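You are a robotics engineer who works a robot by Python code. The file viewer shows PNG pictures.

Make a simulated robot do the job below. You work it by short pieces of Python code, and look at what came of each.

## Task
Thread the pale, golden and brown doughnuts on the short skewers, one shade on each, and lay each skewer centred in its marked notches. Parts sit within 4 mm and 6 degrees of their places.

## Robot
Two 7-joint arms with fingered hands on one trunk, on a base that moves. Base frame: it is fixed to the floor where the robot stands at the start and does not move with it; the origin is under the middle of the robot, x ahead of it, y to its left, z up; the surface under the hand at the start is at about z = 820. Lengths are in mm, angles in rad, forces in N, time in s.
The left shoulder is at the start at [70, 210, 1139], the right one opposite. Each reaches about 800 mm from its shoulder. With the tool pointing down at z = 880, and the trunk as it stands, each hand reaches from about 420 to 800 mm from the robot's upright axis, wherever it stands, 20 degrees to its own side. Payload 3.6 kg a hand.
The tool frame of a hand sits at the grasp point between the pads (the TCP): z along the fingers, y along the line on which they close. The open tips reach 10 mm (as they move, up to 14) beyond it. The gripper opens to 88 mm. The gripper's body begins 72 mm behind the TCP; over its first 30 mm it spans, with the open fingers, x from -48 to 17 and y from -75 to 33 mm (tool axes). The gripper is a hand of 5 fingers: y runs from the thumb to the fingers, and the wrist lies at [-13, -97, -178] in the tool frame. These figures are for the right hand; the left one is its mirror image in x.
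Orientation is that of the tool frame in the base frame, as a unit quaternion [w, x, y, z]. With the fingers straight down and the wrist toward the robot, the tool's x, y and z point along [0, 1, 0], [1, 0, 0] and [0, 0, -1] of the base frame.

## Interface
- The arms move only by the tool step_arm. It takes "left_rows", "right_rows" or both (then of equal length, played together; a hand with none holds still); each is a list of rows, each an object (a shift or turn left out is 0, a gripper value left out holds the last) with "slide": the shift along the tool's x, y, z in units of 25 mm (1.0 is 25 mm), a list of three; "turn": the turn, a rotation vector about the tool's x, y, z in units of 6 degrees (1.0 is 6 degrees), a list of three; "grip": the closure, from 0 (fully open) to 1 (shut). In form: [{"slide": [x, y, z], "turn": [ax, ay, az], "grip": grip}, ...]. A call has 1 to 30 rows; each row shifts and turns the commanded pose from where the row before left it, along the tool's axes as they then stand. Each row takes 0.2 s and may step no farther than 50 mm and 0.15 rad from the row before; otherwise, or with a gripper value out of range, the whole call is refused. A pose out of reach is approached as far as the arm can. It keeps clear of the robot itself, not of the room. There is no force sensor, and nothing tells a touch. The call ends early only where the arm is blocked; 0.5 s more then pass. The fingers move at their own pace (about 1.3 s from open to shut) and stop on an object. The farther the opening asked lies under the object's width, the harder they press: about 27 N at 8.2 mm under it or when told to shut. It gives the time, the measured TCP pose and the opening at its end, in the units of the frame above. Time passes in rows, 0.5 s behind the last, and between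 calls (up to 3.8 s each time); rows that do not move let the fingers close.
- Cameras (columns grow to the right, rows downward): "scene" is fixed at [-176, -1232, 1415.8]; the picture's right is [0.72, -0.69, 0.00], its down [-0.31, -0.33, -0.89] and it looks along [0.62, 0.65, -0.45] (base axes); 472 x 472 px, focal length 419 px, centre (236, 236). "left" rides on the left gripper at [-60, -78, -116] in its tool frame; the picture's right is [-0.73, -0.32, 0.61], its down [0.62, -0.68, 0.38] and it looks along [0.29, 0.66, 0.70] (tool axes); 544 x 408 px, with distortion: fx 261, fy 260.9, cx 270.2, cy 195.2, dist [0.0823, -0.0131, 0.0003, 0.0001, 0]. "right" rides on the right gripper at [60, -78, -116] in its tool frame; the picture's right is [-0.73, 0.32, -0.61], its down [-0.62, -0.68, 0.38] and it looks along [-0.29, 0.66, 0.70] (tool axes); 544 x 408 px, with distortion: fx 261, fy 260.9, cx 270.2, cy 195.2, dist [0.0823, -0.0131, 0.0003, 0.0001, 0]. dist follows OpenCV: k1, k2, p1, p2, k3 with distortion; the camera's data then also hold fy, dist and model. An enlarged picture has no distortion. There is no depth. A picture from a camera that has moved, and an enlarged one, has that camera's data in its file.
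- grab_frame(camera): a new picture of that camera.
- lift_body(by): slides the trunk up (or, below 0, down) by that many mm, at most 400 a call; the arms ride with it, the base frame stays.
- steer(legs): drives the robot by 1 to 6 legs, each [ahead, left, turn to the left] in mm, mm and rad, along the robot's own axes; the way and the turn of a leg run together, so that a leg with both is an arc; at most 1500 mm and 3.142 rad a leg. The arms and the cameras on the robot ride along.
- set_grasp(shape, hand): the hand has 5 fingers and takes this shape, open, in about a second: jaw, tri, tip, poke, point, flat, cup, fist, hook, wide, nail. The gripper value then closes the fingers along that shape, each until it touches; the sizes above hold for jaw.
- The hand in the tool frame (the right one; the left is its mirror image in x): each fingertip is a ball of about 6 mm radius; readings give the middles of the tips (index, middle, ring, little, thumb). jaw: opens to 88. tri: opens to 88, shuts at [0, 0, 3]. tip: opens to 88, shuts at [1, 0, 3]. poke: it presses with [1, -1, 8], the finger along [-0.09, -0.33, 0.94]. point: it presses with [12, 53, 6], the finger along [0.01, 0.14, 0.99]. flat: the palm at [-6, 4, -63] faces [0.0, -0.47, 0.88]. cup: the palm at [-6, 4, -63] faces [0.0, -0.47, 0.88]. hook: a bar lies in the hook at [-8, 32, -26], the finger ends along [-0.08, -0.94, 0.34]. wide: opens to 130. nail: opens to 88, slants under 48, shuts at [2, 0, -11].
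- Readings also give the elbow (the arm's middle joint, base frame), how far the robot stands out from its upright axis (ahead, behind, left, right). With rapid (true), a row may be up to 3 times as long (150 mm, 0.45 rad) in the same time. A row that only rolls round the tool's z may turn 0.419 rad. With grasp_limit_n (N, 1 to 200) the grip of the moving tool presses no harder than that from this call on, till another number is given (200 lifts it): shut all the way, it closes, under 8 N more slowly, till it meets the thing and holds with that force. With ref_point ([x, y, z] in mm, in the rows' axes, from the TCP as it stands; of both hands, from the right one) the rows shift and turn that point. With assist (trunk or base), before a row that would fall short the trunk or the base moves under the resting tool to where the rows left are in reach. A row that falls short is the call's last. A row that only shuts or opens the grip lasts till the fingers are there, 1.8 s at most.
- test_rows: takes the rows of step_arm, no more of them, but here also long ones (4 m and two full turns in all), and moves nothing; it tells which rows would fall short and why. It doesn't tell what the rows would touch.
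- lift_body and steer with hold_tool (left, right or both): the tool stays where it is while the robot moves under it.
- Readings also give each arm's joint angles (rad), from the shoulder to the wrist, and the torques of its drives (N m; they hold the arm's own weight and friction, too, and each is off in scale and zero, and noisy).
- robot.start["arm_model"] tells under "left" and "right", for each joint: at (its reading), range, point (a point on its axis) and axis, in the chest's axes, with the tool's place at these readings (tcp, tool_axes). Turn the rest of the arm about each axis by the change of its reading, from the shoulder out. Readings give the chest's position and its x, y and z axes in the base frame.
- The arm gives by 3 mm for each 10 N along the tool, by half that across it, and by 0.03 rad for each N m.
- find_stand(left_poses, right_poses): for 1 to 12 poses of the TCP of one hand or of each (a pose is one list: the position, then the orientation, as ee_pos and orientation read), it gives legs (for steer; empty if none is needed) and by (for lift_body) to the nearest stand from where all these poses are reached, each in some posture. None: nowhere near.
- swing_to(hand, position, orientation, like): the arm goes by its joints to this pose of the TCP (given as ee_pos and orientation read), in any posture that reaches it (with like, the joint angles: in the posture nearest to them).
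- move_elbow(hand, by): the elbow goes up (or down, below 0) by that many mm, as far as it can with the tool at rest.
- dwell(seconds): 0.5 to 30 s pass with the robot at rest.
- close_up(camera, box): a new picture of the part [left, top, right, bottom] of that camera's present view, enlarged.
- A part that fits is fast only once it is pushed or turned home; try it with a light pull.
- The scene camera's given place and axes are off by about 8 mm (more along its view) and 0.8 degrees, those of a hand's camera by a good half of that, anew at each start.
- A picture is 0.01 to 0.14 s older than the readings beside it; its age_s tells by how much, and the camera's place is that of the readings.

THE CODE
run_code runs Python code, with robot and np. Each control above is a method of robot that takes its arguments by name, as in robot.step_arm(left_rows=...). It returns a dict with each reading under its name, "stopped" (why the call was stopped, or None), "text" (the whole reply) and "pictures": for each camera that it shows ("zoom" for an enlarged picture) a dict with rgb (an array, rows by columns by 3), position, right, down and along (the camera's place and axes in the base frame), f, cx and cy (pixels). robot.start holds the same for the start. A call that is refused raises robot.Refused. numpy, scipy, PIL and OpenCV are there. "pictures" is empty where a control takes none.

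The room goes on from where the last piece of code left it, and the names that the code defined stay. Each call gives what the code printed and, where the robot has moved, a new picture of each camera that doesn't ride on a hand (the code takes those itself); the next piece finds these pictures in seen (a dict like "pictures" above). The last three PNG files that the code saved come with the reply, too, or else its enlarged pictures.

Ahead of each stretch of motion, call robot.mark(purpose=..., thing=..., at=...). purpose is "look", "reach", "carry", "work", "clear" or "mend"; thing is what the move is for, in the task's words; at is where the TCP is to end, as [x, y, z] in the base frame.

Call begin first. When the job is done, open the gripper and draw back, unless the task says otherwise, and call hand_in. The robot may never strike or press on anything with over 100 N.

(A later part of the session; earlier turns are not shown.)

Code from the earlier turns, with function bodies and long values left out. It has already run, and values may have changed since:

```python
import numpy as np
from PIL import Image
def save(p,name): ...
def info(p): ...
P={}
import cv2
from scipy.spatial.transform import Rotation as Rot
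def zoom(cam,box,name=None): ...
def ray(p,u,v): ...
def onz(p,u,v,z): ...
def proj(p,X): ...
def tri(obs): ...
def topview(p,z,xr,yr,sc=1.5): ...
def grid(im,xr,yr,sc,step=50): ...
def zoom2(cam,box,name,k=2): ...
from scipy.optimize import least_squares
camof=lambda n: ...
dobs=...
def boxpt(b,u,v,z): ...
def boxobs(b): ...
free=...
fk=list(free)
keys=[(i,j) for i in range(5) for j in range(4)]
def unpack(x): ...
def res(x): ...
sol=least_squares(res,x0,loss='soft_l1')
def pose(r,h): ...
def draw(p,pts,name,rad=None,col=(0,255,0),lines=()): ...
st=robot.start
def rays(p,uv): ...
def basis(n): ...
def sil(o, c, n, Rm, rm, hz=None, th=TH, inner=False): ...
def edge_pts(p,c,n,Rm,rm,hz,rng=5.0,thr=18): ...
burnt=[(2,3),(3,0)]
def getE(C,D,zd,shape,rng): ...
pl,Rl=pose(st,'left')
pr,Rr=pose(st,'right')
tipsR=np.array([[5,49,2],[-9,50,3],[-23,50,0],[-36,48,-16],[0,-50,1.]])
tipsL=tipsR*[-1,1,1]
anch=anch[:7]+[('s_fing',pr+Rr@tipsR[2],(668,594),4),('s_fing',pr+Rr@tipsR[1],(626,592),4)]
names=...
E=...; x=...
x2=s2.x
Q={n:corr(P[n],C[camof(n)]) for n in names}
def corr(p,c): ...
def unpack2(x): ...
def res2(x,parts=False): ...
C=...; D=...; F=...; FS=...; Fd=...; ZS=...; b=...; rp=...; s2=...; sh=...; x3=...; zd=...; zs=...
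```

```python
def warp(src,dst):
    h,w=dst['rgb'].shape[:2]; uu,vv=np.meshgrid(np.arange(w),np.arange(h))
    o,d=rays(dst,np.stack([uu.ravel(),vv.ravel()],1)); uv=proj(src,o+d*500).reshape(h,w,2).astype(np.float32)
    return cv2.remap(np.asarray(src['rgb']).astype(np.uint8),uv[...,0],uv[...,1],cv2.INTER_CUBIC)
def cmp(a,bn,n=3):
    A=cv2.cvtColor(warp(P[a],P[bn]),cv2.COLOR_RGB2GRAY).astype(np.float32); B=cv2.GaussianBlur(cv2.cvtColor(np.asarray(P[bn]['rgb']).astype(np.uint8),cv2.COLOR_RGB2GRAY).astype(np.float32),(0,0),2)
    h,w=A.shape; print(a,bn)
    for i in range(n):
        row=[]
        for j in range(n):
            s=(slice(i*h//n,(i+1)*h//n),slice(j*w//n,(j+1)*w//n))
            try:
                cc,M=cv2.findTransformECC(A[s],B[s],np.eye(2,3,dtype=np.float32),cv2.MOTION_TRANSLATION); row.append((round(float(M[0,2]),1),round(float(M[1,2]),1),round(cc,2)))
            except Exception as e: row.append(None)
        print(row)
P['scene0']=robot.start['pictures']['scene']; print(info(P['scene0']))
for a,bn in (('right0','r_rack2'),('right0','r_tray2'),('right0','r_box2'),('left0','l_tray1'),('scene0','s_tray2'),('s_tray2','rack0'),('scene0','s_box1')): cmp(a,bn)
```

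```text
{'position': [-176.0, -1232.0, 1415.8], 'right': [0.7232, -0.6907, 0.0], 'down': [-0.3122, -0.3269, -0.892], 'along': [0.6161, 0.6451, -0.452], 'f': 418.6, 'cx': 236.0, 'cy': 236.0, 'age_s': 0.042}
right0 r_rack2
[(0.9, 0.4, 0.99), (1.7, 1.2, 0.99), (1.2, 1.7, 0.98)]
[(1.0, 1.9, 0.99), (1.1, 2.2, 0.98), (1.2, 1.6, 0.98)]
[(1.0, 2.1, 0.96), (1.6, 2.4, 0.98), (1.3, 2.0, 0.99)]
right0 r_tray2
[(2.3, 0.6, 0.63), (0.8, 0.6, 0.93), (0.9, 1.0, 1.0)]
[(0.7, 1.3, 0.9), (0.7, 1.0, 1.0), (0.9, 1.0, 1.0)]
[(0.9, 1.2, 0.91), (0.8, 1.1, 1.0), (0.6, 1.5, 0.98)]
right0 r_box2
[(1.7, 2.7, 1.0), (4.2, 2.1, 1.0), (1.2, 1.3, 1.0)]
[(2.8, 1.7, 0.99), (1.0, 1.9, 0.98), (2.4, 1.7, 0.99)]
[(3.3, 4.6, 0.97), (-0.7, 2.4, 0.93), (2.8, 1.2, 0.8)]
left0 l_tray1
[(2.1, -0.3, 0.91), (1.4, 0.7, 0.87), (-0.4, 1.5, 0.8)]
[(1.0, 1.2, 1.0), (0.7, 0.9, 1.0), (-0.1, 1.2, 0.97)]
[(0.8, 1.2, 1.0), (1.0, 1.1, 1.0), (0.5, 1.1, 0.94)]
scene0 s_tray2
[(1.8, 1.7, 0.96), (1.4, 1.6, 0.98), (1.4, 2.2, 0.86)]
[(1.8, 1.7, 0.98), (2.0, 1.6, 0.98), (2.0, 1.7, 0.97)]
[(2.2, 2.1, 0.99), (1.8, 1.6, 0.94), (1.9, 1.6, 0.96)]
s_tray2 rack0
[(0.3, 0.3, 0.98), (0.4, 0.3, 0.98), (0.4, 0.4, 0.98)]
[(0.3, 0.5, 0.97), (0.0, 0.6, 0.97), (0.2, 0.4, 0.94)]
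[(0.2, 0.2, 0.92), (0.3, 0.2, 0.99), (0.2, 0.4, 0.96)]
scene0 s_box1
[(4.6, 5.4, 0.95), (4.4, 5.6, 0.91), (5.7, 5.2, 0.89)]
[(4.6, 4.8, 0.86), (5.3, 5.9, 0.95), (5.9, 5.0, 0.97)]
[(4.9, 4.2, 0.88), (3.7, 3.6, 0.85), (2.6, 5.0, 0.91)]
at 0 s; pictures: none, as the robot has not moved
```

```python
s2=least_squares(res2,x3,x_scale='jac',max_nfev=1)
C,b,F,D,zd,zs,sh=unpack2(np.r_[x,0,0,0]); Fd=dict(zip(fk,F))
yawT=np.radians(-12.3); eu=np.array([np.cos(yawT),np.sin(yawT),0]); ev=np.array([-np.sin(yawT),np.cos(yawT),0]); ez=np.array([0,0,1.])
T=lambda u,v,z: u*eu+v*ev+z*ez
toT=lambda X: np.array([np.dot(X,eu),np.dot(X,ev),X[2]])
S0=corr(P['scene0'],C['scene'])
for nm,uv,z in [('sign bl',(286,282),824),('sign br',(422,385),824),('tab near-left',(78,213),824),('tab front',(253,471),824),('base front',(101,430),330),('base front',(101,430),430),('base fl',(55,362),430),('leg',(121,384),0)]:
    print(nm,toT(onz(S0,*uv,z)),onz(S0,*uv,z))
# sign top-left corner: in the vertical plane v=const of bl
o,d=ray(S0,338,179); vb=toT(onz(S0,286,282,824))[1]; t=(vb-o@ev)/(d@ev); print('sign tl',toT(o+t*d))
for k in Fd: print(k,toT(Fd[k]))
print('box',toT(np.r_[b[:2],b[3]]))
print(np.array([toT(np.r_[d,0])[:2] for d in D]).reshape(5,8))
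Qr=corr(P['r_rack2'],C['right']); Qs=corr(P['rack0'],C['scene']); Qs1=corr(P['s_box1'],C['scene'])
for nm,a,c in [('nearbar left top near',(Qr,276,335),(Qs1,187,62)),('nearbar left top far',(Qr,306,316),(Qs1,228,52)),('farbar right top near',(Qr,778,233),None),('farbar left top near',(Qr,662,83),(Qs,291,161)),('farbar left top far',(Qr,680,72),(Qs,305,157))]:
    if c: X,e=tri([a,c]); print(nm,toT(X),e)
for uv in [(276,335),(306,316),(571,678),(597,652),(662,83),(680,72),(778,233),(795,221)]: print(uv,toT(onz(Qr,*uv,849)))
print('foot',toT(onz(Qr,243,376,824)),toT(onz(Qr,527,700,824)))
zoom2('right',[185,160,265,230],'r_spine'); zoom2('scene',[190,225,270,275],'s_rack3');
```

```text
sign bl [ 714.07 -512.72  824.  ] [ 588.46 -653.07  824.  ]
sign br [ 710.61 -933.34  824.  ] [  495.47 -1063.3    824.  ]
tab near-left [353.24 250.63 824.  ] [398.53 169.63 824.  ]
tab front [ 342.56 -910.42  824.  ] [ 140.75 -962.5   824.  ]
base front [ 223.03 -281.19  330.  ] [ 158.01 -322.25  330.  ]
base front [ 211.73 -369.76  430.  ] [ 128.1  -406.38  430.  ]
base fl [155.15 -25.56 430.  ] [146.14 -58.02 430.  ]
leg [403.71 206.05   0.  ] [438.34 115.32   0.  ]
sign tl [ 861.59 -512.72 1084.96]
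s1n [ 490.58 -238.21  849.29]
s2n [ 490.22 -277.8   849.14]
s1f [ 787.89 -244.13  849.42]
s2f [ 788.63 -283.43  849.43]
s3f [ 786.67 -323.53  849.43]
s3n [ 489.34 -317.52  849.35]
tabFL [1005.59  250.51  823.51]
box [ 527.83 -550.7   823.58]
[[ 484.21  142.32  485.49   48.22  486.18  -45.21  487.22 -138.05]
 [ 578.16  142.79  579.08   49.22  580.03  -43.93  580.61 -137.02]
 [ 671.14  144.84  672.73   50.84  673.62  -42.45  675.29 -134.97]
 [ 763.97  143.76  765.43   51.94  767.33  -41.36  768.4  -135.29]
 [ 856.97  147.56  858.82   52.81  861.49  -40.26  862.35 -133.87]]
nearbar left top near [ 545.39 -220.22  849.29] [0.01603848907767758, 0.01603848907788219]
nearbar left top far [ 556.38 -220.52  849.18] [0.27658879202884346, 0.2765887920286841]
farbar left top near [ 724.81 -223.62  849.48] [0.8389965673655198, 0.8389965673656302]
farbar left top far [ 736.44 -224.01  849.69] [0.39784895690187383, 0.3978489569019162]
(276, 335) [ 545.55 -220.18  849.  ]
(306, 316) [ 556.17 -220.5   849.  ]
(571, 678) [ 542.73 -338.38  849.  ]
(597, 652) [ 554.23 -339.01  849.  ]
(662, 83) [ 726.66 -223.46  849.  ]
(680, 72) [ 737.88 -223.88  849.  ]
(778, 233) [ 723.65 -288.49  849.  ]
(795, 221) [ 734.9  -289.45  849.  ]
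foot [ 545.3  -220.91  824.  ] [ 543.18 -338.46  824.  ]
at 0 s; pictures: r_spine.png, s_rack3.png
```

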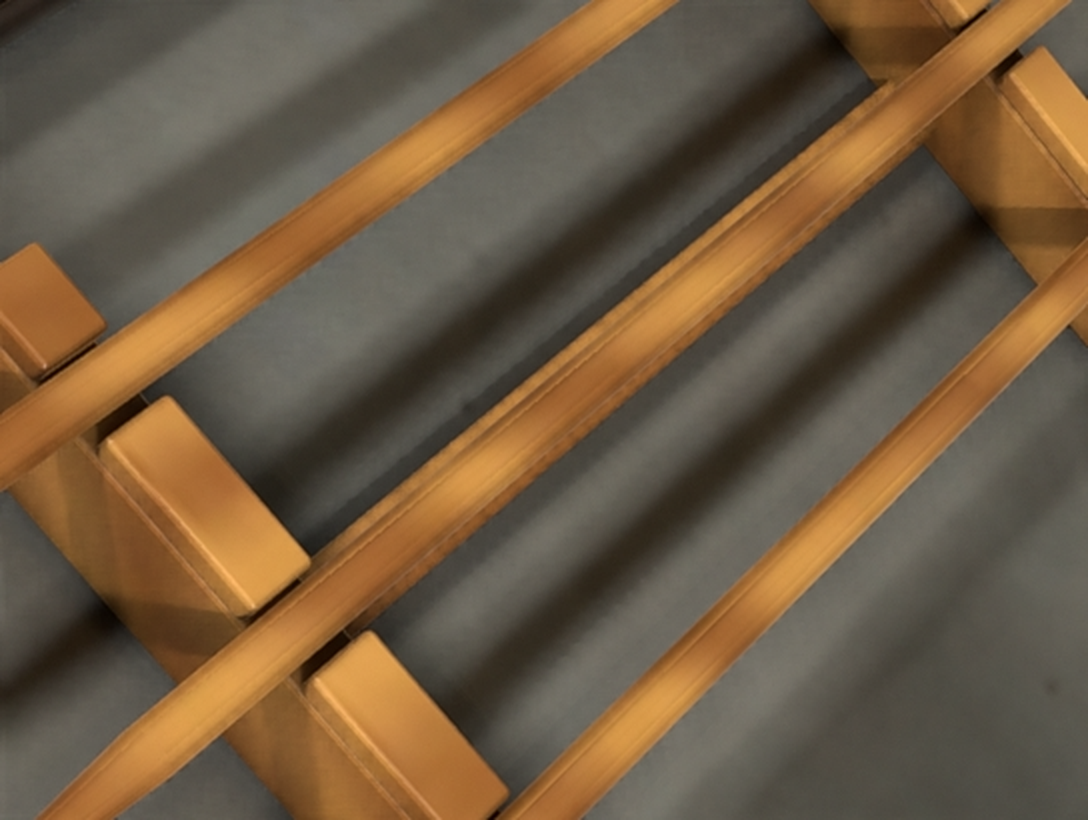

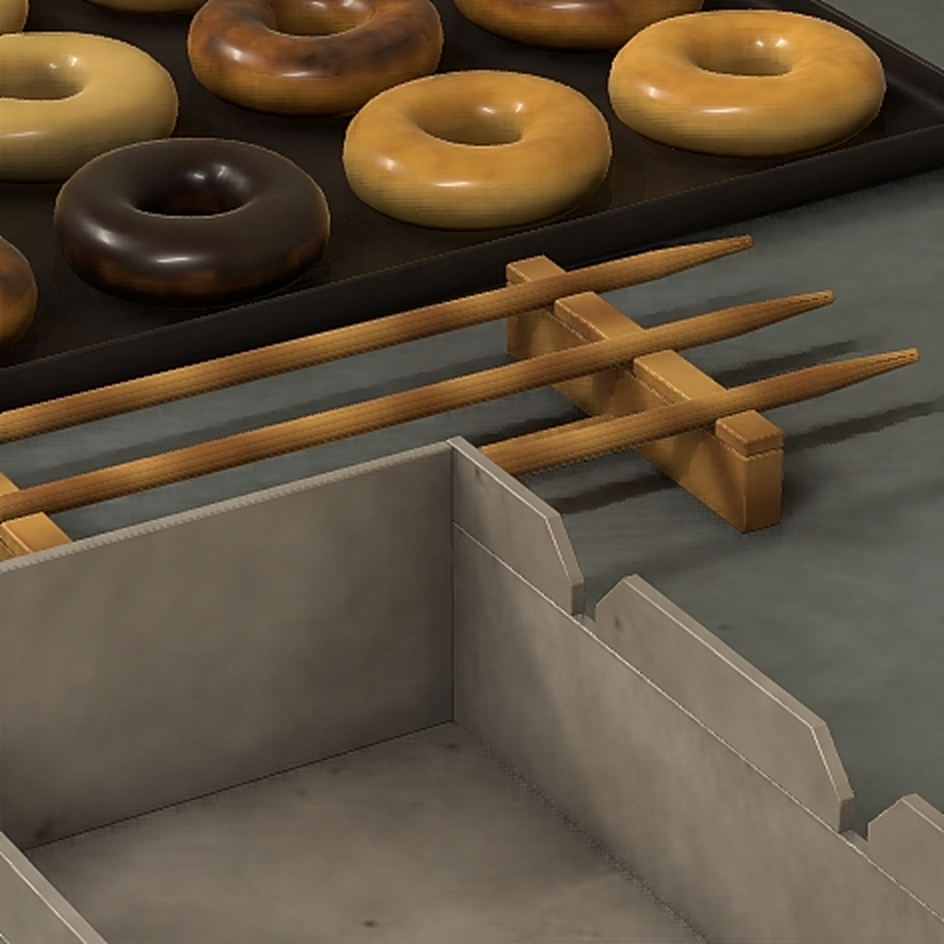

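```python
AM=robot.start['arm_model']
def rotm(a,t):
    K=np.array([[0,-a[2],a[1]],[a[2],0,-a[0]],[-a[1],a[0],0]]); return np.eye(3)+np.sin(t)*K+(1-np.cos(t))*K@K
class Arm:
    def __init__(s,h):
        m=AM[h]; s.h=h; s.q0=np.array(m['at']); s.rg=np.array(m['range']); s.pt=np.array(m['point']); s.ax=np.array(m['axis']); s.ax/=np.linalg.norm(s.ax,axis=1)[:,None]
        s.tcp=np.array(m['tcp']); s.R0=np.array(m['tool_axes']).T
    def fk(s,q):
        R=np.eye(3); t=np.zeros(3); pts=[]; axs=[]
        for i in range(7):
            p=R@s.pt[i]+t; a=R@s.ax[i]; pts.append(p); axs.append(a)
            Ri=rotm(a,q[i]-s.q0[i]); R=Ri@R; t=Ri@(t-p)+p
        return R@s.tcp+t,R@s.R0,np.array(pts),np.array(axs)
    def ik(s,p,R,q,n=60,center=True):
        q=np.array(q,float); mid=s.rg.mean(1); hw=(s.rg[:,1]-s.rg[:,0])/2
        for it in range(n):
            pp,RR,pts,axs=s.fk(q)
            e=np.r_[(p-pp)/300,Rot.from_matrix(R@RR.T).as_rotvec()]
            J=np.vstack([np.cross(axs,pp-pts).T/300,axs.T])
            Ji=J.T@np.linalg.inv(J@J.T+1e-3*np.eye(6))
            dq=Ji@e
            if center and it<n-8:
                z=(q-mid)/hw; dq+=(np.eye(7)-np.linalg.pinv(J)@J)@(-0.6*z**5/hw)
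            dq*=min(1,0.35/np.abs(dq).max())
            q=np.clip(q+dq,s.rg[:,0],s.rg[:,1])
        pp,RR,pts,axs=s.fk(q); e=np.r_[(p-pp)/300,Rot.from_matrix(R@RR.T).as_rotvec()]
        return q,np.linalg.norm(e)*300,np.minimum(q-s.rg[:,0],s.rg[:,1]-q),pts
ARM={h:Arm(h) for h in('left','right')}
RT=np.stack([eu,ev,ez],1)   # table -> base
Rz=lambda d:Rot.from_euler('z',d,degrees=True).as_matrix()
Rx=lambda d:Rot.from_euler('x',d,degrees=True).as_matrix()
Ry=lambda d:Rot.from_euler('y',d,degrees=True).as_matrix()
RD=np.array([[0,1,0],[1,0,0],[0,0,-1.]]).T
def down(az): return Rz(az)@RD      # tool y at azimuth az (table frame)
DT=np.array([toT(np.r_[d,zd]) for d in D]).reshape(5,4,3)
def evalpose(h,p,R,stand,q0=None):
    u0,v0,hd,zc=stand; Rc=Rz(hd); pc=Rc.T@(np.array(p)-[u0,v0,zc]); 
    q,e,m,pts=ARM[h].ik(pc,Rc.T@R,ARM[h].q0 if q0 is None else q0)
    return q,e,m,pts@Rc.T+[u0,v0,zc]
def keyposes(azs=120,tip=(620,-310,1000),roll=35):
    K=[]
    for ij in [(0,0),(0,3),(4,0),(4,3),(2,1),(0,1)]:
        for az in (45,-45): K.append(('L%s%d'%(ij,az),'left',DT[ij],down(az)))
    d=np.array([np.cos(np.radians(azs)),np.sin(np.radians(azs)),0]); tip=np.array(tip,float)
    z=-d; y=np.cross(ez,z); Rl=np.stack([np.cross(y,z),y,z],1)
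    for rl in (0,30,-30): K.append(('Lthr%d'%rl,'left',tip-45*d,Rl@Rz(rl)))
    K.append(('Rthr','right',tip-203*d,down(azs-90)@Rx(-roll)))
    for v in (-244,-323): K.append(('Rpick','right',np.array([693,v,851.]),down(90)))
    for v in (-447,-655): 
        for rl in (0,roll): K.append(('Rlay%d %d'%(v,rl),'right',np.array([630,v,885.]),down(90)@Rx(-rl)))
    return K
print((down(90)@Rx(-35))@np.array([0,.6,.8]))
def report(stand,K):
    print(stand)
    for n,h,p,R in K:
        q,e,m,pts=evalpose(h,p,R,stand)
        print('  %-14s err %5.1f marg %.2f j%d elbow %s q %s'%(n,e,m.min(),m.argmin()+1,np.round(pts[3]),np.round(q,2)))
report((170,-250,0,1139),keyposes())
```

```text
[ 0.    0.95 -0.31]
(170, -250, 0, 1139)
  L(0, 0)45      err   1.4 marg 0.00 j4 elbow [ 232.  268. 1162.] q [ 0.63  1.74 -1.27  2.51  0.43 -1.27  1.97]
  L(0, 0)-45     err   0.0 marg 0.38 j4 elbow [ 176.  261. 1166.] q [ 1.11  1.89 -1.66  2.13  1.99 -0.55 -0.94]
  L(0, 3)45      err  45.4 marg 0.00 j6 elbow [ 535.  -32. 1225.] q [ 1.92  0.09 -2.37  2.44  1.18 -1.41  3.  ]
  L(0, 3)-45     err  30.3 marg 0.00 j4 elbow [ 376.  225. 1058.] q [ 1.05  1.13 -1.62  2.51  0.54 -1.01  0.85]
  L(4, 0)45      err   0.0 marg 0.37 j6 elbow [ 497.  121. 1088.] q [ 1.39  0.64 -1.66  0.86  0.96 -1.04  1.25]
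  L(4, 0)-45     err  33.0 marg 0.00 j4 elbow [ 523.   68. 1082.] q [ 1.34  0.44 -1.2   0.03  1.95 -1.2  -1.4 ]
  L(4, 3)45      err   0.0 marg 0.18 j6 elbow [ 545.  -49. 1102.] q [ 1.49  0.06 -1.96  0.72  1.14 -1.23  1.66]
  L(4, 3)-45     err   0.0 marg 0.54 j6 elbow [ 527.   34. 1058.] q [ 1.28  0.33 -1.34  0.76  1.57 -0.87 -0.49]
  L(2, 1)45      err   0.0 marg 0.10 j6 elbow [ 439.  195. 1158.] q [ 1.76  0.94 -2.21  1.98  0.83 -1.32  2.06]
  L(2, 1)-45     err   0.0 marg 0.68 j6 elbow [ 353.  243. 1087.] q [ 1.11  1.25 -1.39  1.75  1.62 -0.73 -0.4 ]
  L(0, 1)45      err  64.0 marg 0.00 j4 elbow [ 323.  256. 1111.] q [ 1.4   1.37 -2.04  2.51  0.45 -1.41  2.18]
  L(0, 1)-45     err   0.0 marg 0.13 j4 elbow [ 214.  267. 1162.] q [ 0.88  1.78 -1.47  2.38  1.35 -0.45 -0.18]
  Lthr0          err   0.0 marg 0.39 j4 elbow [305. -53. 837.] q [ 0.15  0.02 -0.79  2.12 -0.56 -0.77  2.12]
  Lthr30         err   0.0 marg 0.49 j2 elbow [302. -31. 837.] q [ 0.14  0.09 -0.78  2.   -1.05 -0.39  2.23]
  Lthr-30        err   0.0 marg 0.25 j6 elbow [320. -85. 844.] q [ 0.2  -0.09 -0.72  2.19 -0.24 -1.16  2.25]
  Rthr           err   0.0 marg 0.46 j4 elbow [ 325. -737. 1036.] q [ 0.5   1.17 -0.47  2.06  1.06 -0.54  0.23]
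  Rpick          err 179.1 marg 0.00 j1 elbow [ 493. -608. 1232.] q [-1.15  2.57  0.9   1.53  2.56 -0.52 -1.1 ]
  Rpick          err   0.0 marg 0.43 j6 elbow [ 495. -618. 1073.] q [ 1.31  0.63 -1.53  1.48  1.87 -0.98 -0.9 ]
  Rlay-447 0     err   0.0 marg 0.37 j6 elbow [ 408. -715. 1104.] q [ 1.36  1.07 -1.54  1.79  1.98 -1.05 -1.02]
  Rlay-447 35    err   0.0 marg 0.23 j6 elbow [ 364. -711. 1010.] q [ 0.66  1.02 -0.82  1.56  2.41 -1.19 -1.53]
  Rlay-655 0     err   0.0 marg 0.07 j6 elbow [ 357. -744. 1127.] q [ 1.52  1.27 -1.75  1.35  2.27 -1.35 -1.65]
  Rlay-655 35    err 150.7 marg 0.00 j6 elbow [ 392. -718. 1068.] q [ 1.1   1.08 -1.37  0.71  2.73 -1.41 -1.99]
at 0 s; pictures: none, as the robot has not moved
```

```python
import time
def brot(a,t):
    K=np.zeros(a.shape[:-1]+(3,3)); K[...,0,1]=-a[...,2];K[...,0,2]=a[...,1];K[...,1,0]=a[...,2];K[...,1,2]=-a[...,0];K[...,2,0]=-a[...,1];K[...,2,1]=a[...,0]
    return np.eye(3)+np.sin(t)[:,None,None]*K+(1-np.cos(t))[:,None,None]*(K@K)
def bfk(s,q):
    N=len(q); R=np.tile(np.eye(3),(N,1,1)); t=np.zeros((N,3)); pts=[];axs=[]
    for i in range(7):
        p=R@s.pt[i]+t; a=R@s.ax[i]; pts.append(p);axs.append(a)
        Ri=brot(a,q[:,i]-s.q0[i]); R=Ri@R; t=(Ri@(t-p)[...,None])[...,0]+p
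    return R@s.tcp+t,R@s.R0,np.stack(pts,1),np.stack(axs,1)
def bik(s,p,R,q0,n=40):
    q=np.tile(q0,(len(p),1)).astype(float); mid=s.rg.mean(1); hw=(s.rg[:,1]-s.rg[:,0])/2
    for it in range(n+1):
        pp,RR,pts,axs=bfk(s,q)
        e=np.concatenate([(p-pp)/300,Rot.from_matrix(R@RR.transpose(0,2,1)).as_rotvec()],1)
        if it==n: break
        J=np.concatenate([np.cross(axs,pp[:,None]-pts)/300,axs],2).transpose(0,2,1)
        Ji=J.transpose(0,2,1)@np.linalg.inv(J@J.transpose(0,2,1)+1e-3*np.eye(6))
        dq=(Ji@e[...,None])[...,0]
        if it<n-6:
            z=(q-mid)/hw; dq+=((np.eye(7)-Ji@J)@(-0.6*z**5/hw)[...,None])[...,0]
        dq*=np.minimum(1,0.35/np.abs(dq).max(1))[:,None]
        q=np.clip(q+dq,s.rg[:,0],s.rg[:,1])
    err=np.linalg.norm(e,axis=1)*300; m=np.minimum(q-s.rg[:,0],s.rg[:,1]-q); m[:,3]=np.minimum(m[:,3],q[:,3]-0.45)
    return q,err,np.where(err<2,m.min(1),-err/100),pts
QN={'left':np.array([1.2,0.9,-1.4,1.6,1.5,-0.8,0.3]),'right':np.array([1.2,0.9,-1.4,1.6,1.8,-0.8,-0.5])}
def beval(h,ps,Rs,stands):
    pp=[];RR=[]
    for u0,v0,hd,zc in stands:
        Rc=Rz(hd); pp.append((np.array(ps)-[u0,v0,zc])@Rc); RR.append(Rc.T@np.array(Rs))
    q,e,m,pts=bik(ARM[h],np.concatenate(pp),np.concatenate(RR),QN[h])
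    return m.reshape(len(stands),len(ps))
t0=time.time()
stands=[(u0,v0,hd,zc) for u0 in (110,140,170) for v0 in (-330,-250,-170) for hd in (-20,-10,0,10) for zc in (1139,1200,1260)]
good=[k for k in keys if k not in burnt]; AZ=[-55,-35,35,55]
ps=[DT[k]+[0,0,dz] for k in good for az in AZ for dz in (0,60)]; Rs=[down(az) for k in good for az in AZ for dz in (0,60)]
mL=beval('left',ps,Rs,stands).reshape(len(stands),len(good),len(AZ),2).min(3)
print(time.time()-t0)
rp=[(np.array([693,v,851.]),down(90)) for v in (-244,-323)]+[(np.array([650,v,885.]),down(90)@Rx(-rl)) for rl in (0,30) for v in (-447,-551,-655)]
mR=beval('right',[a for a,_ in rp],[c for _,c in rp],stands)
sc=mL.max(2).min(1)
for i in np.argsort(-sc)[:25]: print(stands[i],round(sc[i],2),'only-:',round(mL[i,:,:2].max(1).min(),2),mR[i])
```

```text
12.744433403015137
(170, -330, -20, 1260) 0.03 only-: -0.7 [-1.76 -0.25  0.39  0.3   0.15  0.19 -0.2  -1.29]
(140, -170, -20, 1260) 0.02 only-: -0.14 [-0.23 -0.21  0.14 -0.23 -0.7  -0.99 -1.4  -1.48]
(170, -250, -10, 1260) 0.02 only-: -0.34 [ 0.4   0.42  0.39  0.27  0.08  0.14 -0.58 -1.64]
(170, -170, -10, 1260) 0.02 only-: 0.02 [ 0.42  0.37  0.31  0.13 -0.81 -0.22 -1.54 -1.94]
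(140, -250, -20, 1260) 0.02 only-: -0.46 [-0.41 -0.24  0.26  0.08 -0.35 -0.65 -1.09 -1.49]
(140, -250, 0, 1139) 0.01 only-: -0.49 [ 0.42  0.39  0.32  0.19  0.01  0.19 -0.15 -2.12]
(110, -250, -20, 1260) -0.02 only-: -0.76 [-0.79 -0.54 -0.05 -0.19 -0.52 -0.58 -0.88 -1.28]
(140, -170, 0, 1139) -0.02 only-: -0.18 [ 0.39  0.33  0.23  0.06 -0.86  0.02 -1.41 -2.36]
(170, -330, 0, 1200) -0.02 only-: -0.73 [ 0.51  0.5   0.47  0.38  0.25  0.37  0.19 -0.23]
(140, -170, -10, 1260) -0.03 only-: -0.32 [ 0.22  0.24  0.25  0.03 -0.75 -1.03 -1.53 -1.87]
(140, -330, -10, 1200) -0.03 only-: -0.81 [-0.06  0.33  0.39  0.3   0.16  0.25  0.06 -1.36]
(170, -250, 10, 1139) -0.05 only-: -0.53 [ 0.5   0.47  0.36  0.22  0.04  0.29  0.05 -1.22]
(110, -250, -10, 1200) -0.05 only-: -0.71 [-0.26  0.1   0.27  0.13 -0.43  0.01 -1.4  -1.75]
(170, -250, 0, 1200) -0.07 only-: -0.38 [ 0.5   0.47  0.4   0.28  0.11  0.23  0.01 -1.85]
(110, -170, -20, 1260) -0.09 only-: -0.37 [-0.54 -0.5  -0.14 -0.43 -0.85 -0.93 -1.16 -1.68]
(140, -330, -20, 1260) -0.09 only-: -0.94 [-1.86 -0.41  0.33  0.23 -0.03 -0.06 -0.76 -1.18]
(170, -170, 0, 1200) -0.09 only-: -0.18 [ 0.47  0.41  0.31  0.16 -0.32  0.07 -1.09 -2.05]
(170, -330, -10, 1260) -0.1 only-: -0.8 [ 0.09  0.4   0.46  0.37  0.24  0.28  0.09 -1.2 ]
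(110, -250, -10, 1139) -0.1 only-: -0.51 [ 0.15  0.24  0.24  0.1  -0.74  0.06 -1.2  -2.  ]
(110, -170, -10, 1139) -0.11 only-: -0.17 [ 0.24  0.19  0.13 -0.32 -0.76 -0.65 -1.93 -2.22]
(140, -250, -10, 1260) -0.11 only-: -0.6 [ 0.01  0.22  0.35  0.21 -0.31  0.05 -1.21 -1.61]
(140, -250, 0, 1200) -0.14 only-: -0.68 [ 0.45  0.42  0.37  0.25  0.06  0.18 -0.24 -1.84]
(110, -330, -20, 1200) -0.15 only-: -0.99 [-1.91 -0.55  0.24  0.13 -0.15 -0.19 -0.71 -0.76]
(170, -250, 0, 1260) -0.16 only-: -0.65 [ 0.52  0.49  0.45  0.33  0.15  0.21 -0.14 -1.48]
(140, -250, -10, 1200) -0.17 only-: -0.39 [ 0.33  0.35  0.32  0.2  -0.08  0.11 -0.72 -1.88]
at 0 s; pictures: none, as the robot has not moved
```

```python
stands=[(u0,v0,hd,zc) for (u0,v0,hd) in ((170,-210,0),(150,-210,-10),(60,-210,0),(60,-280,0),(100,-150,-12),(0,0,12.3),(170,-120,-10)) for zc in (1139,1230)]
AZ=[-55,-35,35,55]
ps=[DT[k]+[0,0,dz] for k in keys for az in AZ for dz in (0,60)]; Rs=[down(az) for k in keys for az in AZ for dz in (0,60)]
mL=beval('left',ps,Rs,stands).reshape(len(stands),5,4,len(AZ),2).min(4)
for s_,m in zip(stands,mL):
    print(s_)
    for i in range(4,-1,-1): print('   ',' | '.join(' '.join(('%2d'%int(10*v) if v>0 else ' .') for v in m[i,j]) for j in range(4)))
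r=robot.test_rows(left_rows=[{'slide':[0,0,4]},{'slide':[0,0,4]}]); print(r['text']); print({k:v for k,v in r.items() if k!='text'})
```

```text
(170, -210, 0, 1139)
     .  .  3  2 |  .  3  2  1 |  1  4  2  1 |  0  4  1  .
     3  4  2  1 |  4  5  2  1 |  4  5  2  1 |  5  5  2  1
     4  5  1  0 |  5  5  1  0 |  5  4  1  0 |  5  4  1  1
     5  3  .  . |  3  2  .  . |  2  1  0  0 |  2  1  1  1
     2  1  .  . |  0  .  .  . |  .  .  .  . |  .  .  .  .
(170, -210, 0, 1230)
     .  .  2  0 |  .  .  3  0 |  .  1  2  . |  .  0  .  .
     3  6  3  1 |  5  6  2  1 |  5  6  2  1 |  6  6  1  1
     5  7  2  0 |  6  6  1  0 |  6  6  1  1 |  6  5  1  1
     6  5  1  . |  4  3  .  . |  3  2  0  0 |  3  2  0  0
     3  2  .  . |  1  0  .  . |  0  .  .  . |  0  0  .  .
(150, -210, -10, 1139)
     .  1  3  1 |  0  4  2  1 |  3  5  2  1 |  3  5  2  0
     3  5  1  0 |  4  5  1  0 |  5  5  1  1 |  5  5  1  1
     4  6  0  . |  5  5  0  0 |  5  4  0  0 |  5  4  1  0
     5  3  1  . |  3  1  .  . |  1  0  .  . |  1  0  0  0
     2  1  .  . |  0  .  .  . |  .  .  .  . |  .  .  .  .
(150, -210, -10, 1230)
     .  .  3  2 |  .  1  3  2 |  .  3  2  1 |  .  2  1  .
     4  6  3  1 |  5  7  2  1 |  6  6  1  1 |  6  6  1  1
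     6  8  2  0 |  7  6  0  0 |  6  5  0  0 |  6  5  1  0
     5  4  2  . |  4  3  .  . |  3  2  .  . |  3  2  0  .
     3  2  .  . |  1  0  .  . |  0  .  .  . |  0  .  .  .
(60, -210, 0, 1139)
     .  .  .  . |  .  .  .  . |  .  .  .  . |  .  .  .  .
     .  .  3  1 |  .  1  2  1 |  .  2  2  0 |  .  2  0  .
     3  4  2  1 |  4  5  2  1 |  4  5  2  1 |  5  5  2  1
     4  5  1  0 |  4  5  1  1 |  5  5  1  1 |  5  4  1  1
     5  4  0  . |  3  2  0  . |  3  1  0  0 |  3  2  1  1
(60, -210, 0, 1230)
     .  .  .  . |  .  .  .  . |  .  .  .  . |  .  .  .  .
     .  .  0  . |  .  .  1  . |  .  .  .  . |  .  .  .  .
     1  5  3  2 |  4  6  2  1 |  5  6  2  1 |  5  6  2  1
     5  7  2  1 |  6  7  1  1 |  6  6  1  1 |  6  5  1  1
     6  5  1  . |  5  3  .  0 |  4  3  0  0 |  4  3  0  1
(60, -280, 0, 1139)
     .  .  .  . |  .  .  .  . |  .  .  .  . |  .  .  .  .
     .  .  1  . |  .  .  3  2 |  .  1  2  1 |  .  2  2  .
     0  3  3  1 |  3  4  2  1 |  4  5  2  1 |  4  5  2  1
     3  5  2  0 |  4  5  1  0 |  5  5  1  1 |  5  5  1  1
     4  6  2  . |  5  3  .  . |  3  2  0  . |  2  1  1  0
(60, -280, 0, 1230)
     .  .  .  . |  .  .  .  . |  .  .  .  . |  .  .  .  .
     .  .  .  . |  .  .  0  . |  .  .  1  . |  .  .  .  .
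     .  1  4  2 |  2  5  3  2 |  5  6  2  1 |  5  6  2  1
     4  6  3  1 |  5  7  1  1 |  6  6  1  1 |  6  5  1  1
     6  7  3  0 |  6  5  0  . |  4  3  .  0 |  4  3  0  0
(100, -150, -12, 1139)
     .  .  3  0 |  .  0  2  . |  .  1  1  . |  .  .  .  .
     3  5  2  1 |  4  5  1  1 |  4  5  1  1 |  5  5  1  0
     4  6  0  0 |  5  5  0  0 |  5  4  1  0 |  5  4  1  1
     5  3  .  . |  3  2  .  . |  3  2  0  . |  3  3  1  0
     2  0  .  . |  0  .  .  . |  .  .  .  . |  0  0  0  .
(100, -150, -12, 1230)
     .  .  .  . |  .  .  .  . |  .  .  .  . |  .  .  .  .
     2  5  3  1 |  4  6  2  1 |  5  6  2  1 |  4  6  1  0
     6  8  1  0 |  6  7  1  0 |  6  6  1  1 |  6  5  1  1
     6  5  0  . |  4  3  .  0 |  4  3  0  0 |  5  3  1  0
     3  2  0  . |  1  0  .  . |  1  0  .  . |  1  1  .  .
(0, 0, 12.3, 1139)
     .  .  .  . |  .  .  .  . |  .  .  .  . |  .  .  .  .
     .  .  .  . |  .  .  .  . |  .  .  .  . |  .  .  .  .
     .  1  1  . |  .  .  .  . |  .  .  .  . |  .  .  .  .
     4  5  2  1 |  5  5  1  0 |  3  3  .  . |  .  0  .  .
     5  5  2  1 |  5  4  1  1 |  5  4  0  . |  2  2  .  .
(0, 0, 12.3, 1230)
     .  .  .  . |  .  .  .  . |  .  .  .  . |  .  .  .  .
     .  .  .  . |  .  .  .  . |  .  .  .  . |  .  .  .  .
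     .  .  .  . |  .  .  .  . |  .  .  .  . |  .  .  .  .
     5  6  2  1 |  4  5  1  0 |  2  2  .  . |  .  .  .  .
     6  5  1  1 |  5  5  1  0 |  5  4  0  . |  2  1  .  .
(170, -120, -10, 1139)
     3  5  2  1 |  4  5  2  1 |  4  5  1  0 |  3  5  1  .
     4  5  1  0 |  5  5  1  1 |  5  5  1  1 |  5  4  1  0
     5  4  .  . |  4  3  0  . |  4  3  1  0 |  5  4  1  1
     2  1  .  . |  1  0  .  . |  1  0  0  . |  2  1  1  0
     .  .  .  . |  .  .  .  . |  .  .  .  . |  .  .  .  .
(170, -120, -10, 1230)
     .  3  3  2 |  2  5  2  1 |  2  4  2  0 |  0  3  .  .
     5  7  1  1 |  6  6  1  1 |  6  6  1  1 |  6  5  1  0
     6  5  0  0 |  5  4  0  0 |  5  4  1  0 |  5  4  1  1
     3  2  .  . |  2  1  .  . |  2  1  0  . |  3  2  0  .
     1  0  .  . |  .  .  .  . |  .  .  .  . |  0  0  .  .
every row is in reach
left fingertips at the last pose, as now bent (base frame): [[518.0, -1.0, 931.0], [519.0, 13.0, 930.0], [519.0, 27.0, 933.0], [517.0, 40.0, 949.0], [419.0, 4.0, 932.0]]
{'stopped': None, 'every row is in reach': '', 'left fingertips at the last pose, as now bent (base frame)': [[518.0, -1.0, 931.0], [519.0, 13.0, 930.0], [519.0, 27.0, 933.0], [517.0, 40.0, 949.0], [419.0, 4.0, 932.0]], 'pictures': {}}
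at 0 s; pictures: scene
```

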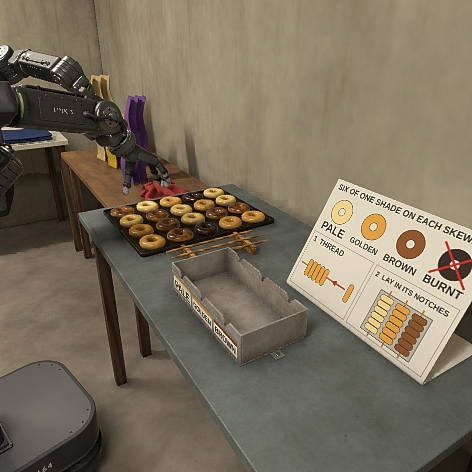

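```python
stands=[(u0,v0,0,1200) for (u0,v0) in ((195,-190),(185,-170),(70,-190),(50,-170))]
AZ=[-45,-38,-30]
ps=[DT[k]+[0,0,dz] for k in keys for az in AZ for dz in (0,60)]; Rs=[down(az) for k in keys for az in AZ for dz in (0,60)]
mL=beval('left',ps,Rs,stands).reshape(len(stands),5,4,len(AZ),2).min(4)
for s_,m in zip(stands,mL):
    print(s_)
    for i in range(4,-1,-1): print('   ',' | '.join(' '.join(('%2d'%int(10*v) if v>0 else ' .') for v in m[i,j]) for j in range(4)))
def thr_frames(azs,inc,rollL,rollR):
    d=np.array([np.cos(np.radians(azs))*np.cos(np.radians(inc)),np.sin(np.radians(azs))*np.cos(np.radians(inc)),np.sin(np.radians(inc))])
    z=-d; y=np.cross(ez,z); y/=np.linalg.norm(y); Rl=np.stack([np.cross(y,z),y,z],1)@Rz(rollL)
    y=np.cross(d,ez); y/=np.linalg.norm(y); Rr=np.stack([d,y,np.cross(d,y)],1)@Rx(-rollR)
    return d,Rl,Rr
for azs in (100,115,130):
  for tip in ((450,-60,-210),(500,-80,-210)):
    for rollL in (0,-25,-45):
        d,Rl,Rr=thr_frames(azs,4,rollL,35); tip=np.array(tip,float)
        q,e,m,pts=bik(ARM['left'],np.array([tip-45*d,tip+70*d]),np.array([Rl,Rl]),QN['left'])
        q2,e2,m2,pts2=bik(ARM['right'],np.array([tip-203*d]),np.array([Rr]),QN['right'])
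        print(azs,tip,rollL,'handdir',Rl@[0,.6,.8],'rot %.0f'%np.degrees(Rot.from_matrix(Rl@down(-38).T).magnitude()),m,np.round(pts[0,3]),q[0],'R',m2,np.round(pts2[0,3]))
```

```text
(195, -190, 0, 1200)
     .  1  3 |  3  4  5 |  4  4  5 |  3  4  4
     5  6  6 |  6  6  6 |  6  5  5 |  5  5  5
     6  6  6 |  5  5  4 |  5  4  4 |  5  4  4
     4  3  3 |  2  1  1 |  1  1  0 |  2  1  1
     1  1  0 |  .  .  . |  .  .  . |  .  .  .
(185, -170, 0, 1200)
     .  1  2 |  2  3  4 |  3  4  4 |  1  2  3
     5  6  6 |  5  6  6 |  5  5  5 |  5  5  5
     6  6  6 |  5  5  4 |  5  5  4 |  5  4  4
     3  3  2 |  2  2  1 |  1  1  1 |  2  2  2
     1  0  0 |  .  .  . |  .  .  . |  .  .  .
(70, -190, 0, 1200)
     .  .  . |  .  .  . |  .  .  . |  .  .  .
     .  .  . |  .  0  2 |  .  1  2 |  .  0  1
     4  5  6 |  5  6  6 |  5  6  5 |  5  5  5
     6  6  7 |  6  6  5 |  5  5  5 |  5  5  4
     4  4  4 |  3  2  2 |  2  2  2 |  3  2  2
(50, -170, 0, 1200)
     .  .  . |  .  .  . |  .  .  . |  .  .  .
     .  .  . |  .  .  . |  .  .  . |  .  .  .
     4  5  6 |  5  6  6 |  5  5  5 |  5  5  5
     6  6  6 |  6  6  6 |  5  5  5 |  5  5  4
     5  4  4 |  3  3  3 |  3  3  2 |  4  3  3
100 [ 450.  -60. -210.] 0 handdir [ 0.73 -0.68 -0.06] rot 96 [0.51 0.3 ] [ 138.  257. -298.] [ 0.16  0.22 -0.74  2.    0.08 -0.45  1.72] R [0.2] [ 112. -510.  -56.]
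100 [ 450.  -60. -210.] -25 handdir [ 0.67 -0.67 -0.31] rot 108 [0.44 0.22] [ 162.  255. -291.] [ 0.24  0.21 -0.75  2.08  0.21 -0.84  2.02] R [0.2] [ 112. -510.  -56.]
100 [ 450.  -60. -210.] -45 handdir [ 0.55 -0.68 -0.48] rot 120 [0.35 0.21] [ 203.  268. -273.] [ 0.39  0.25 -0.8   2.08  0.4  -1.06  2.34] R [0.2] [ 112. -510.  -56.]
100 [ 500.  -80. -210.] 0 handdir [ 0.73 -0.68 -0.06] rot 96 [0.55 0.47] [ 183.  237. -286.] [ 0.31  0.15 -0.76  1.8   0.14 -0.41  1.72] R [0.39] [ 129. -501.  -82.]
100 [ 500.  -80. -210.] -25 handdir [ 0.67 -0.67 -0.31] rot 108 [0.56 0.4 ] [ 206.  239. -275.] [ 0.39  0.16 -0.77  1.87  0.27 -0.78  2.03] R [0.39] [ 129. -501.  -82.]
100 [ 500.  -80. -210.] -45 handdir [ 0.55 -0.68 -0.48] rot 120 [0.43 0.4 ] [ 240.  249. -254.] [ 0.53  0.19 -0.82  1.87  0.47 -0.99  2.31] R [0.39] [ 129. -501.  -82.]
115 [ 450.  -60. -210.] 0 handdir [ 0.88 -0.47 -0.06] rot 103 [0.46 0.19] [ 103.  209. -307.] [ 0.04  0.06 -0.73  2.01 -0.46 -0.55  2.02] R [0.47] [ 137. -496.  -91.]
115 [ 450.  -60. -210.] -25 handdir [ 0.82 -0.48 -0.31] rot 117 [0.43 0.1 ] [ 123.  200. -304.] [ 0.1   0.03 -0.73  2.08 -0.2  -0.92  2.16] R [0.47] [ 137. -496.  -91.]
115 [ 450.  -60. -210.] -45 handdir [ 0.71 -0.52 -0.48] rot 129 [0.24 0.07] [ 149.  196. -298.] [ 0.19  0.01 -0.7   2.1   0.01 -1.18  2.35] R [0.47] [ 137. -496.  -91.]
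115 [ 500.  -80. -210.] 0 handdir [ 0.88 -0.47 -0.06] rot 103 [0.4  0.35] [ 152.  192. -297.] [ 0.2   0.   -0.72  1.81 -0.44 -0.52  2.07] R [0.69] [ 169. -486.  -94.]
115 [ 500.  -80. -210.] -25 handdir [ 0.82 -0.48 -0.31] rot 117 [0.4  0.27] [ 173.  190. -290.] [ 0.27 -0.   -0.73  1.89 -0.16 -0.88  2.22] R [0.69] [ 169. -486.  -94.]
115 [ 500.  -80. -210.] -45 handdir [ 0.71 -0.52 -0.48] rot 129 [0.3  0.24] [ 198.  190. -280.] [ 0.36 -0.01 -0.71  1.9   0.07 -1.11  2.4 ] R [0.69] [ 169. -486.  -94.]
130 [ 450.  -60. -210.] 0 handdir [ 0.97 -0.23 -0.06] rot 111 [0.37 0.18] [  98.  180. -306.] [ 0.03 -0.03 -0.81  1.95 -0.95 -0.74  2.36] R [0.77] [ 190. -471. -111.]
130 [ 450.  -60. -210.] -25 handdir [ 0.92 -0.25 -0.31] rot 126 [0.29 0.09] [ 101.  156. -302.] [ 0.03 -0.12 -0.76  2.03 -0.61 -0.98  2.36] R [0.77] [ 190. -471. -111.]
130 [ 450.  -60. -210.] -45 handdir [ 0.82 -0.32 -0.48] rot 139 [0.22 0.04] [ 110.  137. -297.] [ 0.06 -0.18 -0.69  2.07 -0.37 -1.19  2.43] R [0.77] [ 190. -471. -111.]
130 [ 500.  -80. -210.] 0 handdir [ 0.97 -0.23 -0.06] rot 111 [0.33 0.33] [ 150.  167. -295.] [ 0.2  -0.08 -0.8   1.76 -0.92 -0.74  2.44] R [0.87] [ 220. -438. -142.]
130 [ 500.  -80. -210.] -25 handdir [ 0.92 -0.25 -0.31] rot 126 [0.26 0.25] [ 155.  148. -290.] [ 0.22 -0.14 -0.75  1.84 -0.56 -0.97  2.44] R [0.87] [ 220. -438. -142.]
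130 [ 500.  -80. -210.] -45 handdir [ 0.82 -0.32 -0.48] rot 139 [0.22 0.18] [ 166.  137. -284.] [ 0.25 -0.18 -0.69  1.87 -0.31 -1.16  2.52] R [0.87] [ 220. -438. -142.]
at 0 s; pictures: none, as the robot has not moved
```

```python
LAST=[robot.start]
def cur(h): return pose(LAST[0],h)
def keep(r):
    if 'left_ee_pos' in r: LAST[0]=r
    return r
def show(r=None,full=False):
    r=r or LAST[0]
    print('t',r.get('time_s'),'stopped',r.get('stopped'),'base',r['robot x, y, heading'],'chest',r['chest position'])
    for h in('left','right'):
        p,R=pose(r,h); print(' ',h,'T',toT(p),'open',r[h+'_opening'],'elbowT',np.round(toT(np.array(r[h+'_elbow']))),'q',r[h+' joint angles'] if h+' joint angles' in r else r[h+'_joint angles'])
        if full: print('    tips',r[h+'_fingertips'],'tq',r[h+'_joint torques'])
def leg_to(u,v,hd=0):
    x,y,th=LAST[0]['robot x, y, heading']; tgt=T(u,v,0)[:2]; dth=yawT+np.radians(hd)-th
    if abs(dth)<0.012: dth=0.0
    d=np.array([[np.cos(th),np.sin(th)],[-np.sin(th),np.cos(th)]])@(tgt-[x,y])
    if dth!=0:
        V=np.array([[np.sin(dth),-(1-np.cos(dth))],[1-np.cos(dth),np.sin(dth)]])/dth; d=np.linalg.solve(V,d)
    return [float(d[0]),float(d[1]),float(dth)]
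robot.mark(purpose='reach',thing='skewer',at=T(693,-243,851).tolist())
r=keep(robot.lift_body(by=65)); show()
lg=leg_to(195,-185); print(lg)
r=keep(robot.steer(legs=[lg])); show(); print(r['text'])
for c in ['left','right']:
    p=robot.grab_frame(camera=c)['pictures'][c]; P[c+'1']=p; save(p,c+'.png')
ST1=LAST[0]
```

```text
t 1.4 stopped None base [-0.1, -0.4, 0.001] chest [1.3, -1.5, 1206.2]
  left T [ 457.83  102.69 1198.8 ] open 87.5 elbowT [ 233.  358. 1384.] q [2.239, 0.391, -1.742, 1.888, 1.541, -1.412, 1.499]
  right T [ 418.1  -308.41 1142.4 ] open 87.6 elbowT [  55. -437. 1375.] q [0.682, 2.346, -0.623, 2.353, 1.929, -0.698, 0.339]
[174.35043223875599, -204.90150868017946, -0.21567549799530256]
t 3.4 stopped None base [150.0, -225.4, -0.204] chest [149.7, -221.8, 1204.9]
  left T [ 662.63 -177.52 1198.7 ] open 87.5 elbowT [ 498.  118. 1382.] q [2.241, 0.391, -1.74, 1.888, 1.543, -1.412, 1.499]
  right T [ 538.12 -571.59 1142.1 ] open 87.6 elbowT [ 156. -630. 1380.] q [0.684, 2.346, -0.621, 2.351, 1.93, -0.7, 0.337]
time_s: 3.4
left_ee_pos: [609.6, -314.6, 1198.7]
left_orientation: [0.0, 0.776, 0.631, -0.001]
left_opening: 87.5
left_shape: jaw
left_fingertips: [[-5.1, 48.3, 2.1], [8.1, 50.3, 2.9], [23.5, 49.7, 0.4], [36.2, 48.0, -16.9], [0.5, -49.7, 1.1]]
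left_joint angles: [2.241, 0.391, -1.74, 1.888, 1.543, -1.412, 1.499]
left_joint torques: [11.15, -0.08, 5.18, -3.47, -0.51, 0.18, -0.08]
left_elbow: [511.5, 9.4, 1382.5]
right_ee_pos: [404.0, -673.1, 1142.1]
right_orientation: [-0.001, 0.776, 0.63, 0.0]
right_opening: 87.6
right_shape: jaw
right_fingertips: [[5.3, 48.7, 2.4], [-8.7, 49.8, 2.6], [-22.5, 50.1, 0.3], [-35.5, 48.2, -16.3], [0.7, -49.6, 1.3]]
right_joint angles: [0.684, 2.346, -0.621, 2.351, 1.93, -0.7, 0.337]
right_joint torques: [0.51, 6.48, 4.33, -3.08, -0.24, 0.55, 0.03]
right_elbow: [18.0, -648.4, 1379.9]
trunk travel left (down, up): [-740.0, 200.0]
robot x, y, heading: [150.0, -225.4, -0.204]
stands out: [533.0, 267.0, 362.0, 512.0]
chest position: [149.7, -221.8, 1204.9]
chest axes: [[0.9788, -0.2046, 0.0004], [0.2046, 0.9788, -0.0011], [-0.0001, 0.0012, 1.0]]
at 3 s; pictures: scene, left.png, right.png
```

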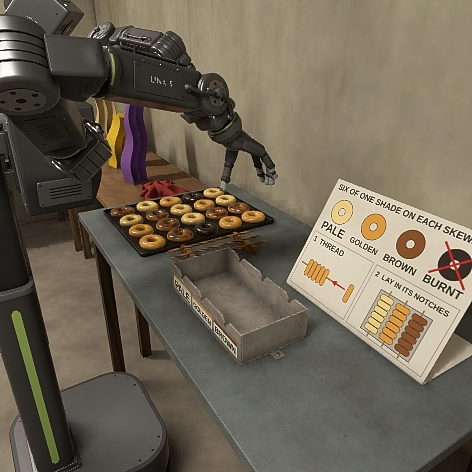

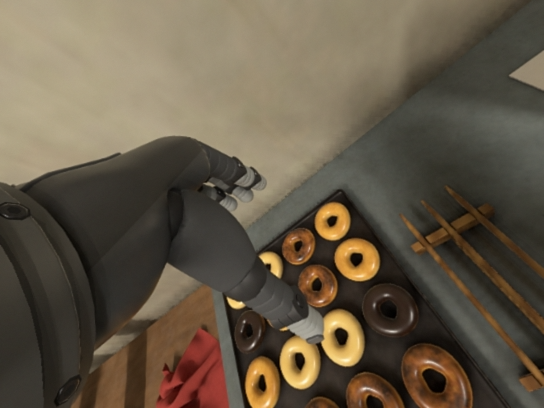

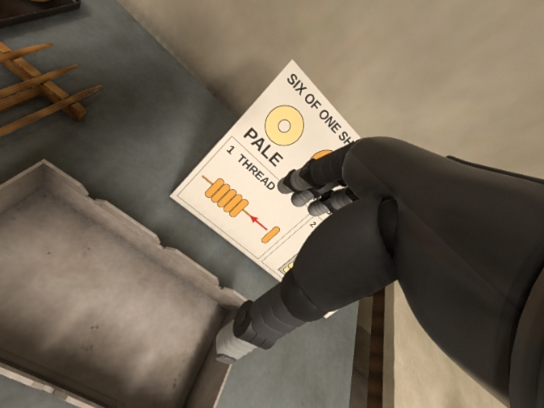

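```python
zoom2('left',[395,160,544,408],'l_rack1');
zoom2('left',[220,185,480,408],'l_tray3');
zoom2('right',[0,140,260,408],'r_box3');
zoom2('right',[0,20,130,150],'r_rack4');
zoom2('scene',[180,85,290,195],'s_fing1');
import os
for k in ['l_rack1','r_box3','r_rack4']: Image.open(k+'.png').save('v_'+k+'.png')
```

```text
at 3 s; pictures: v_l_rack1.png, v_r_box3.png, v_r_rack4.png
```

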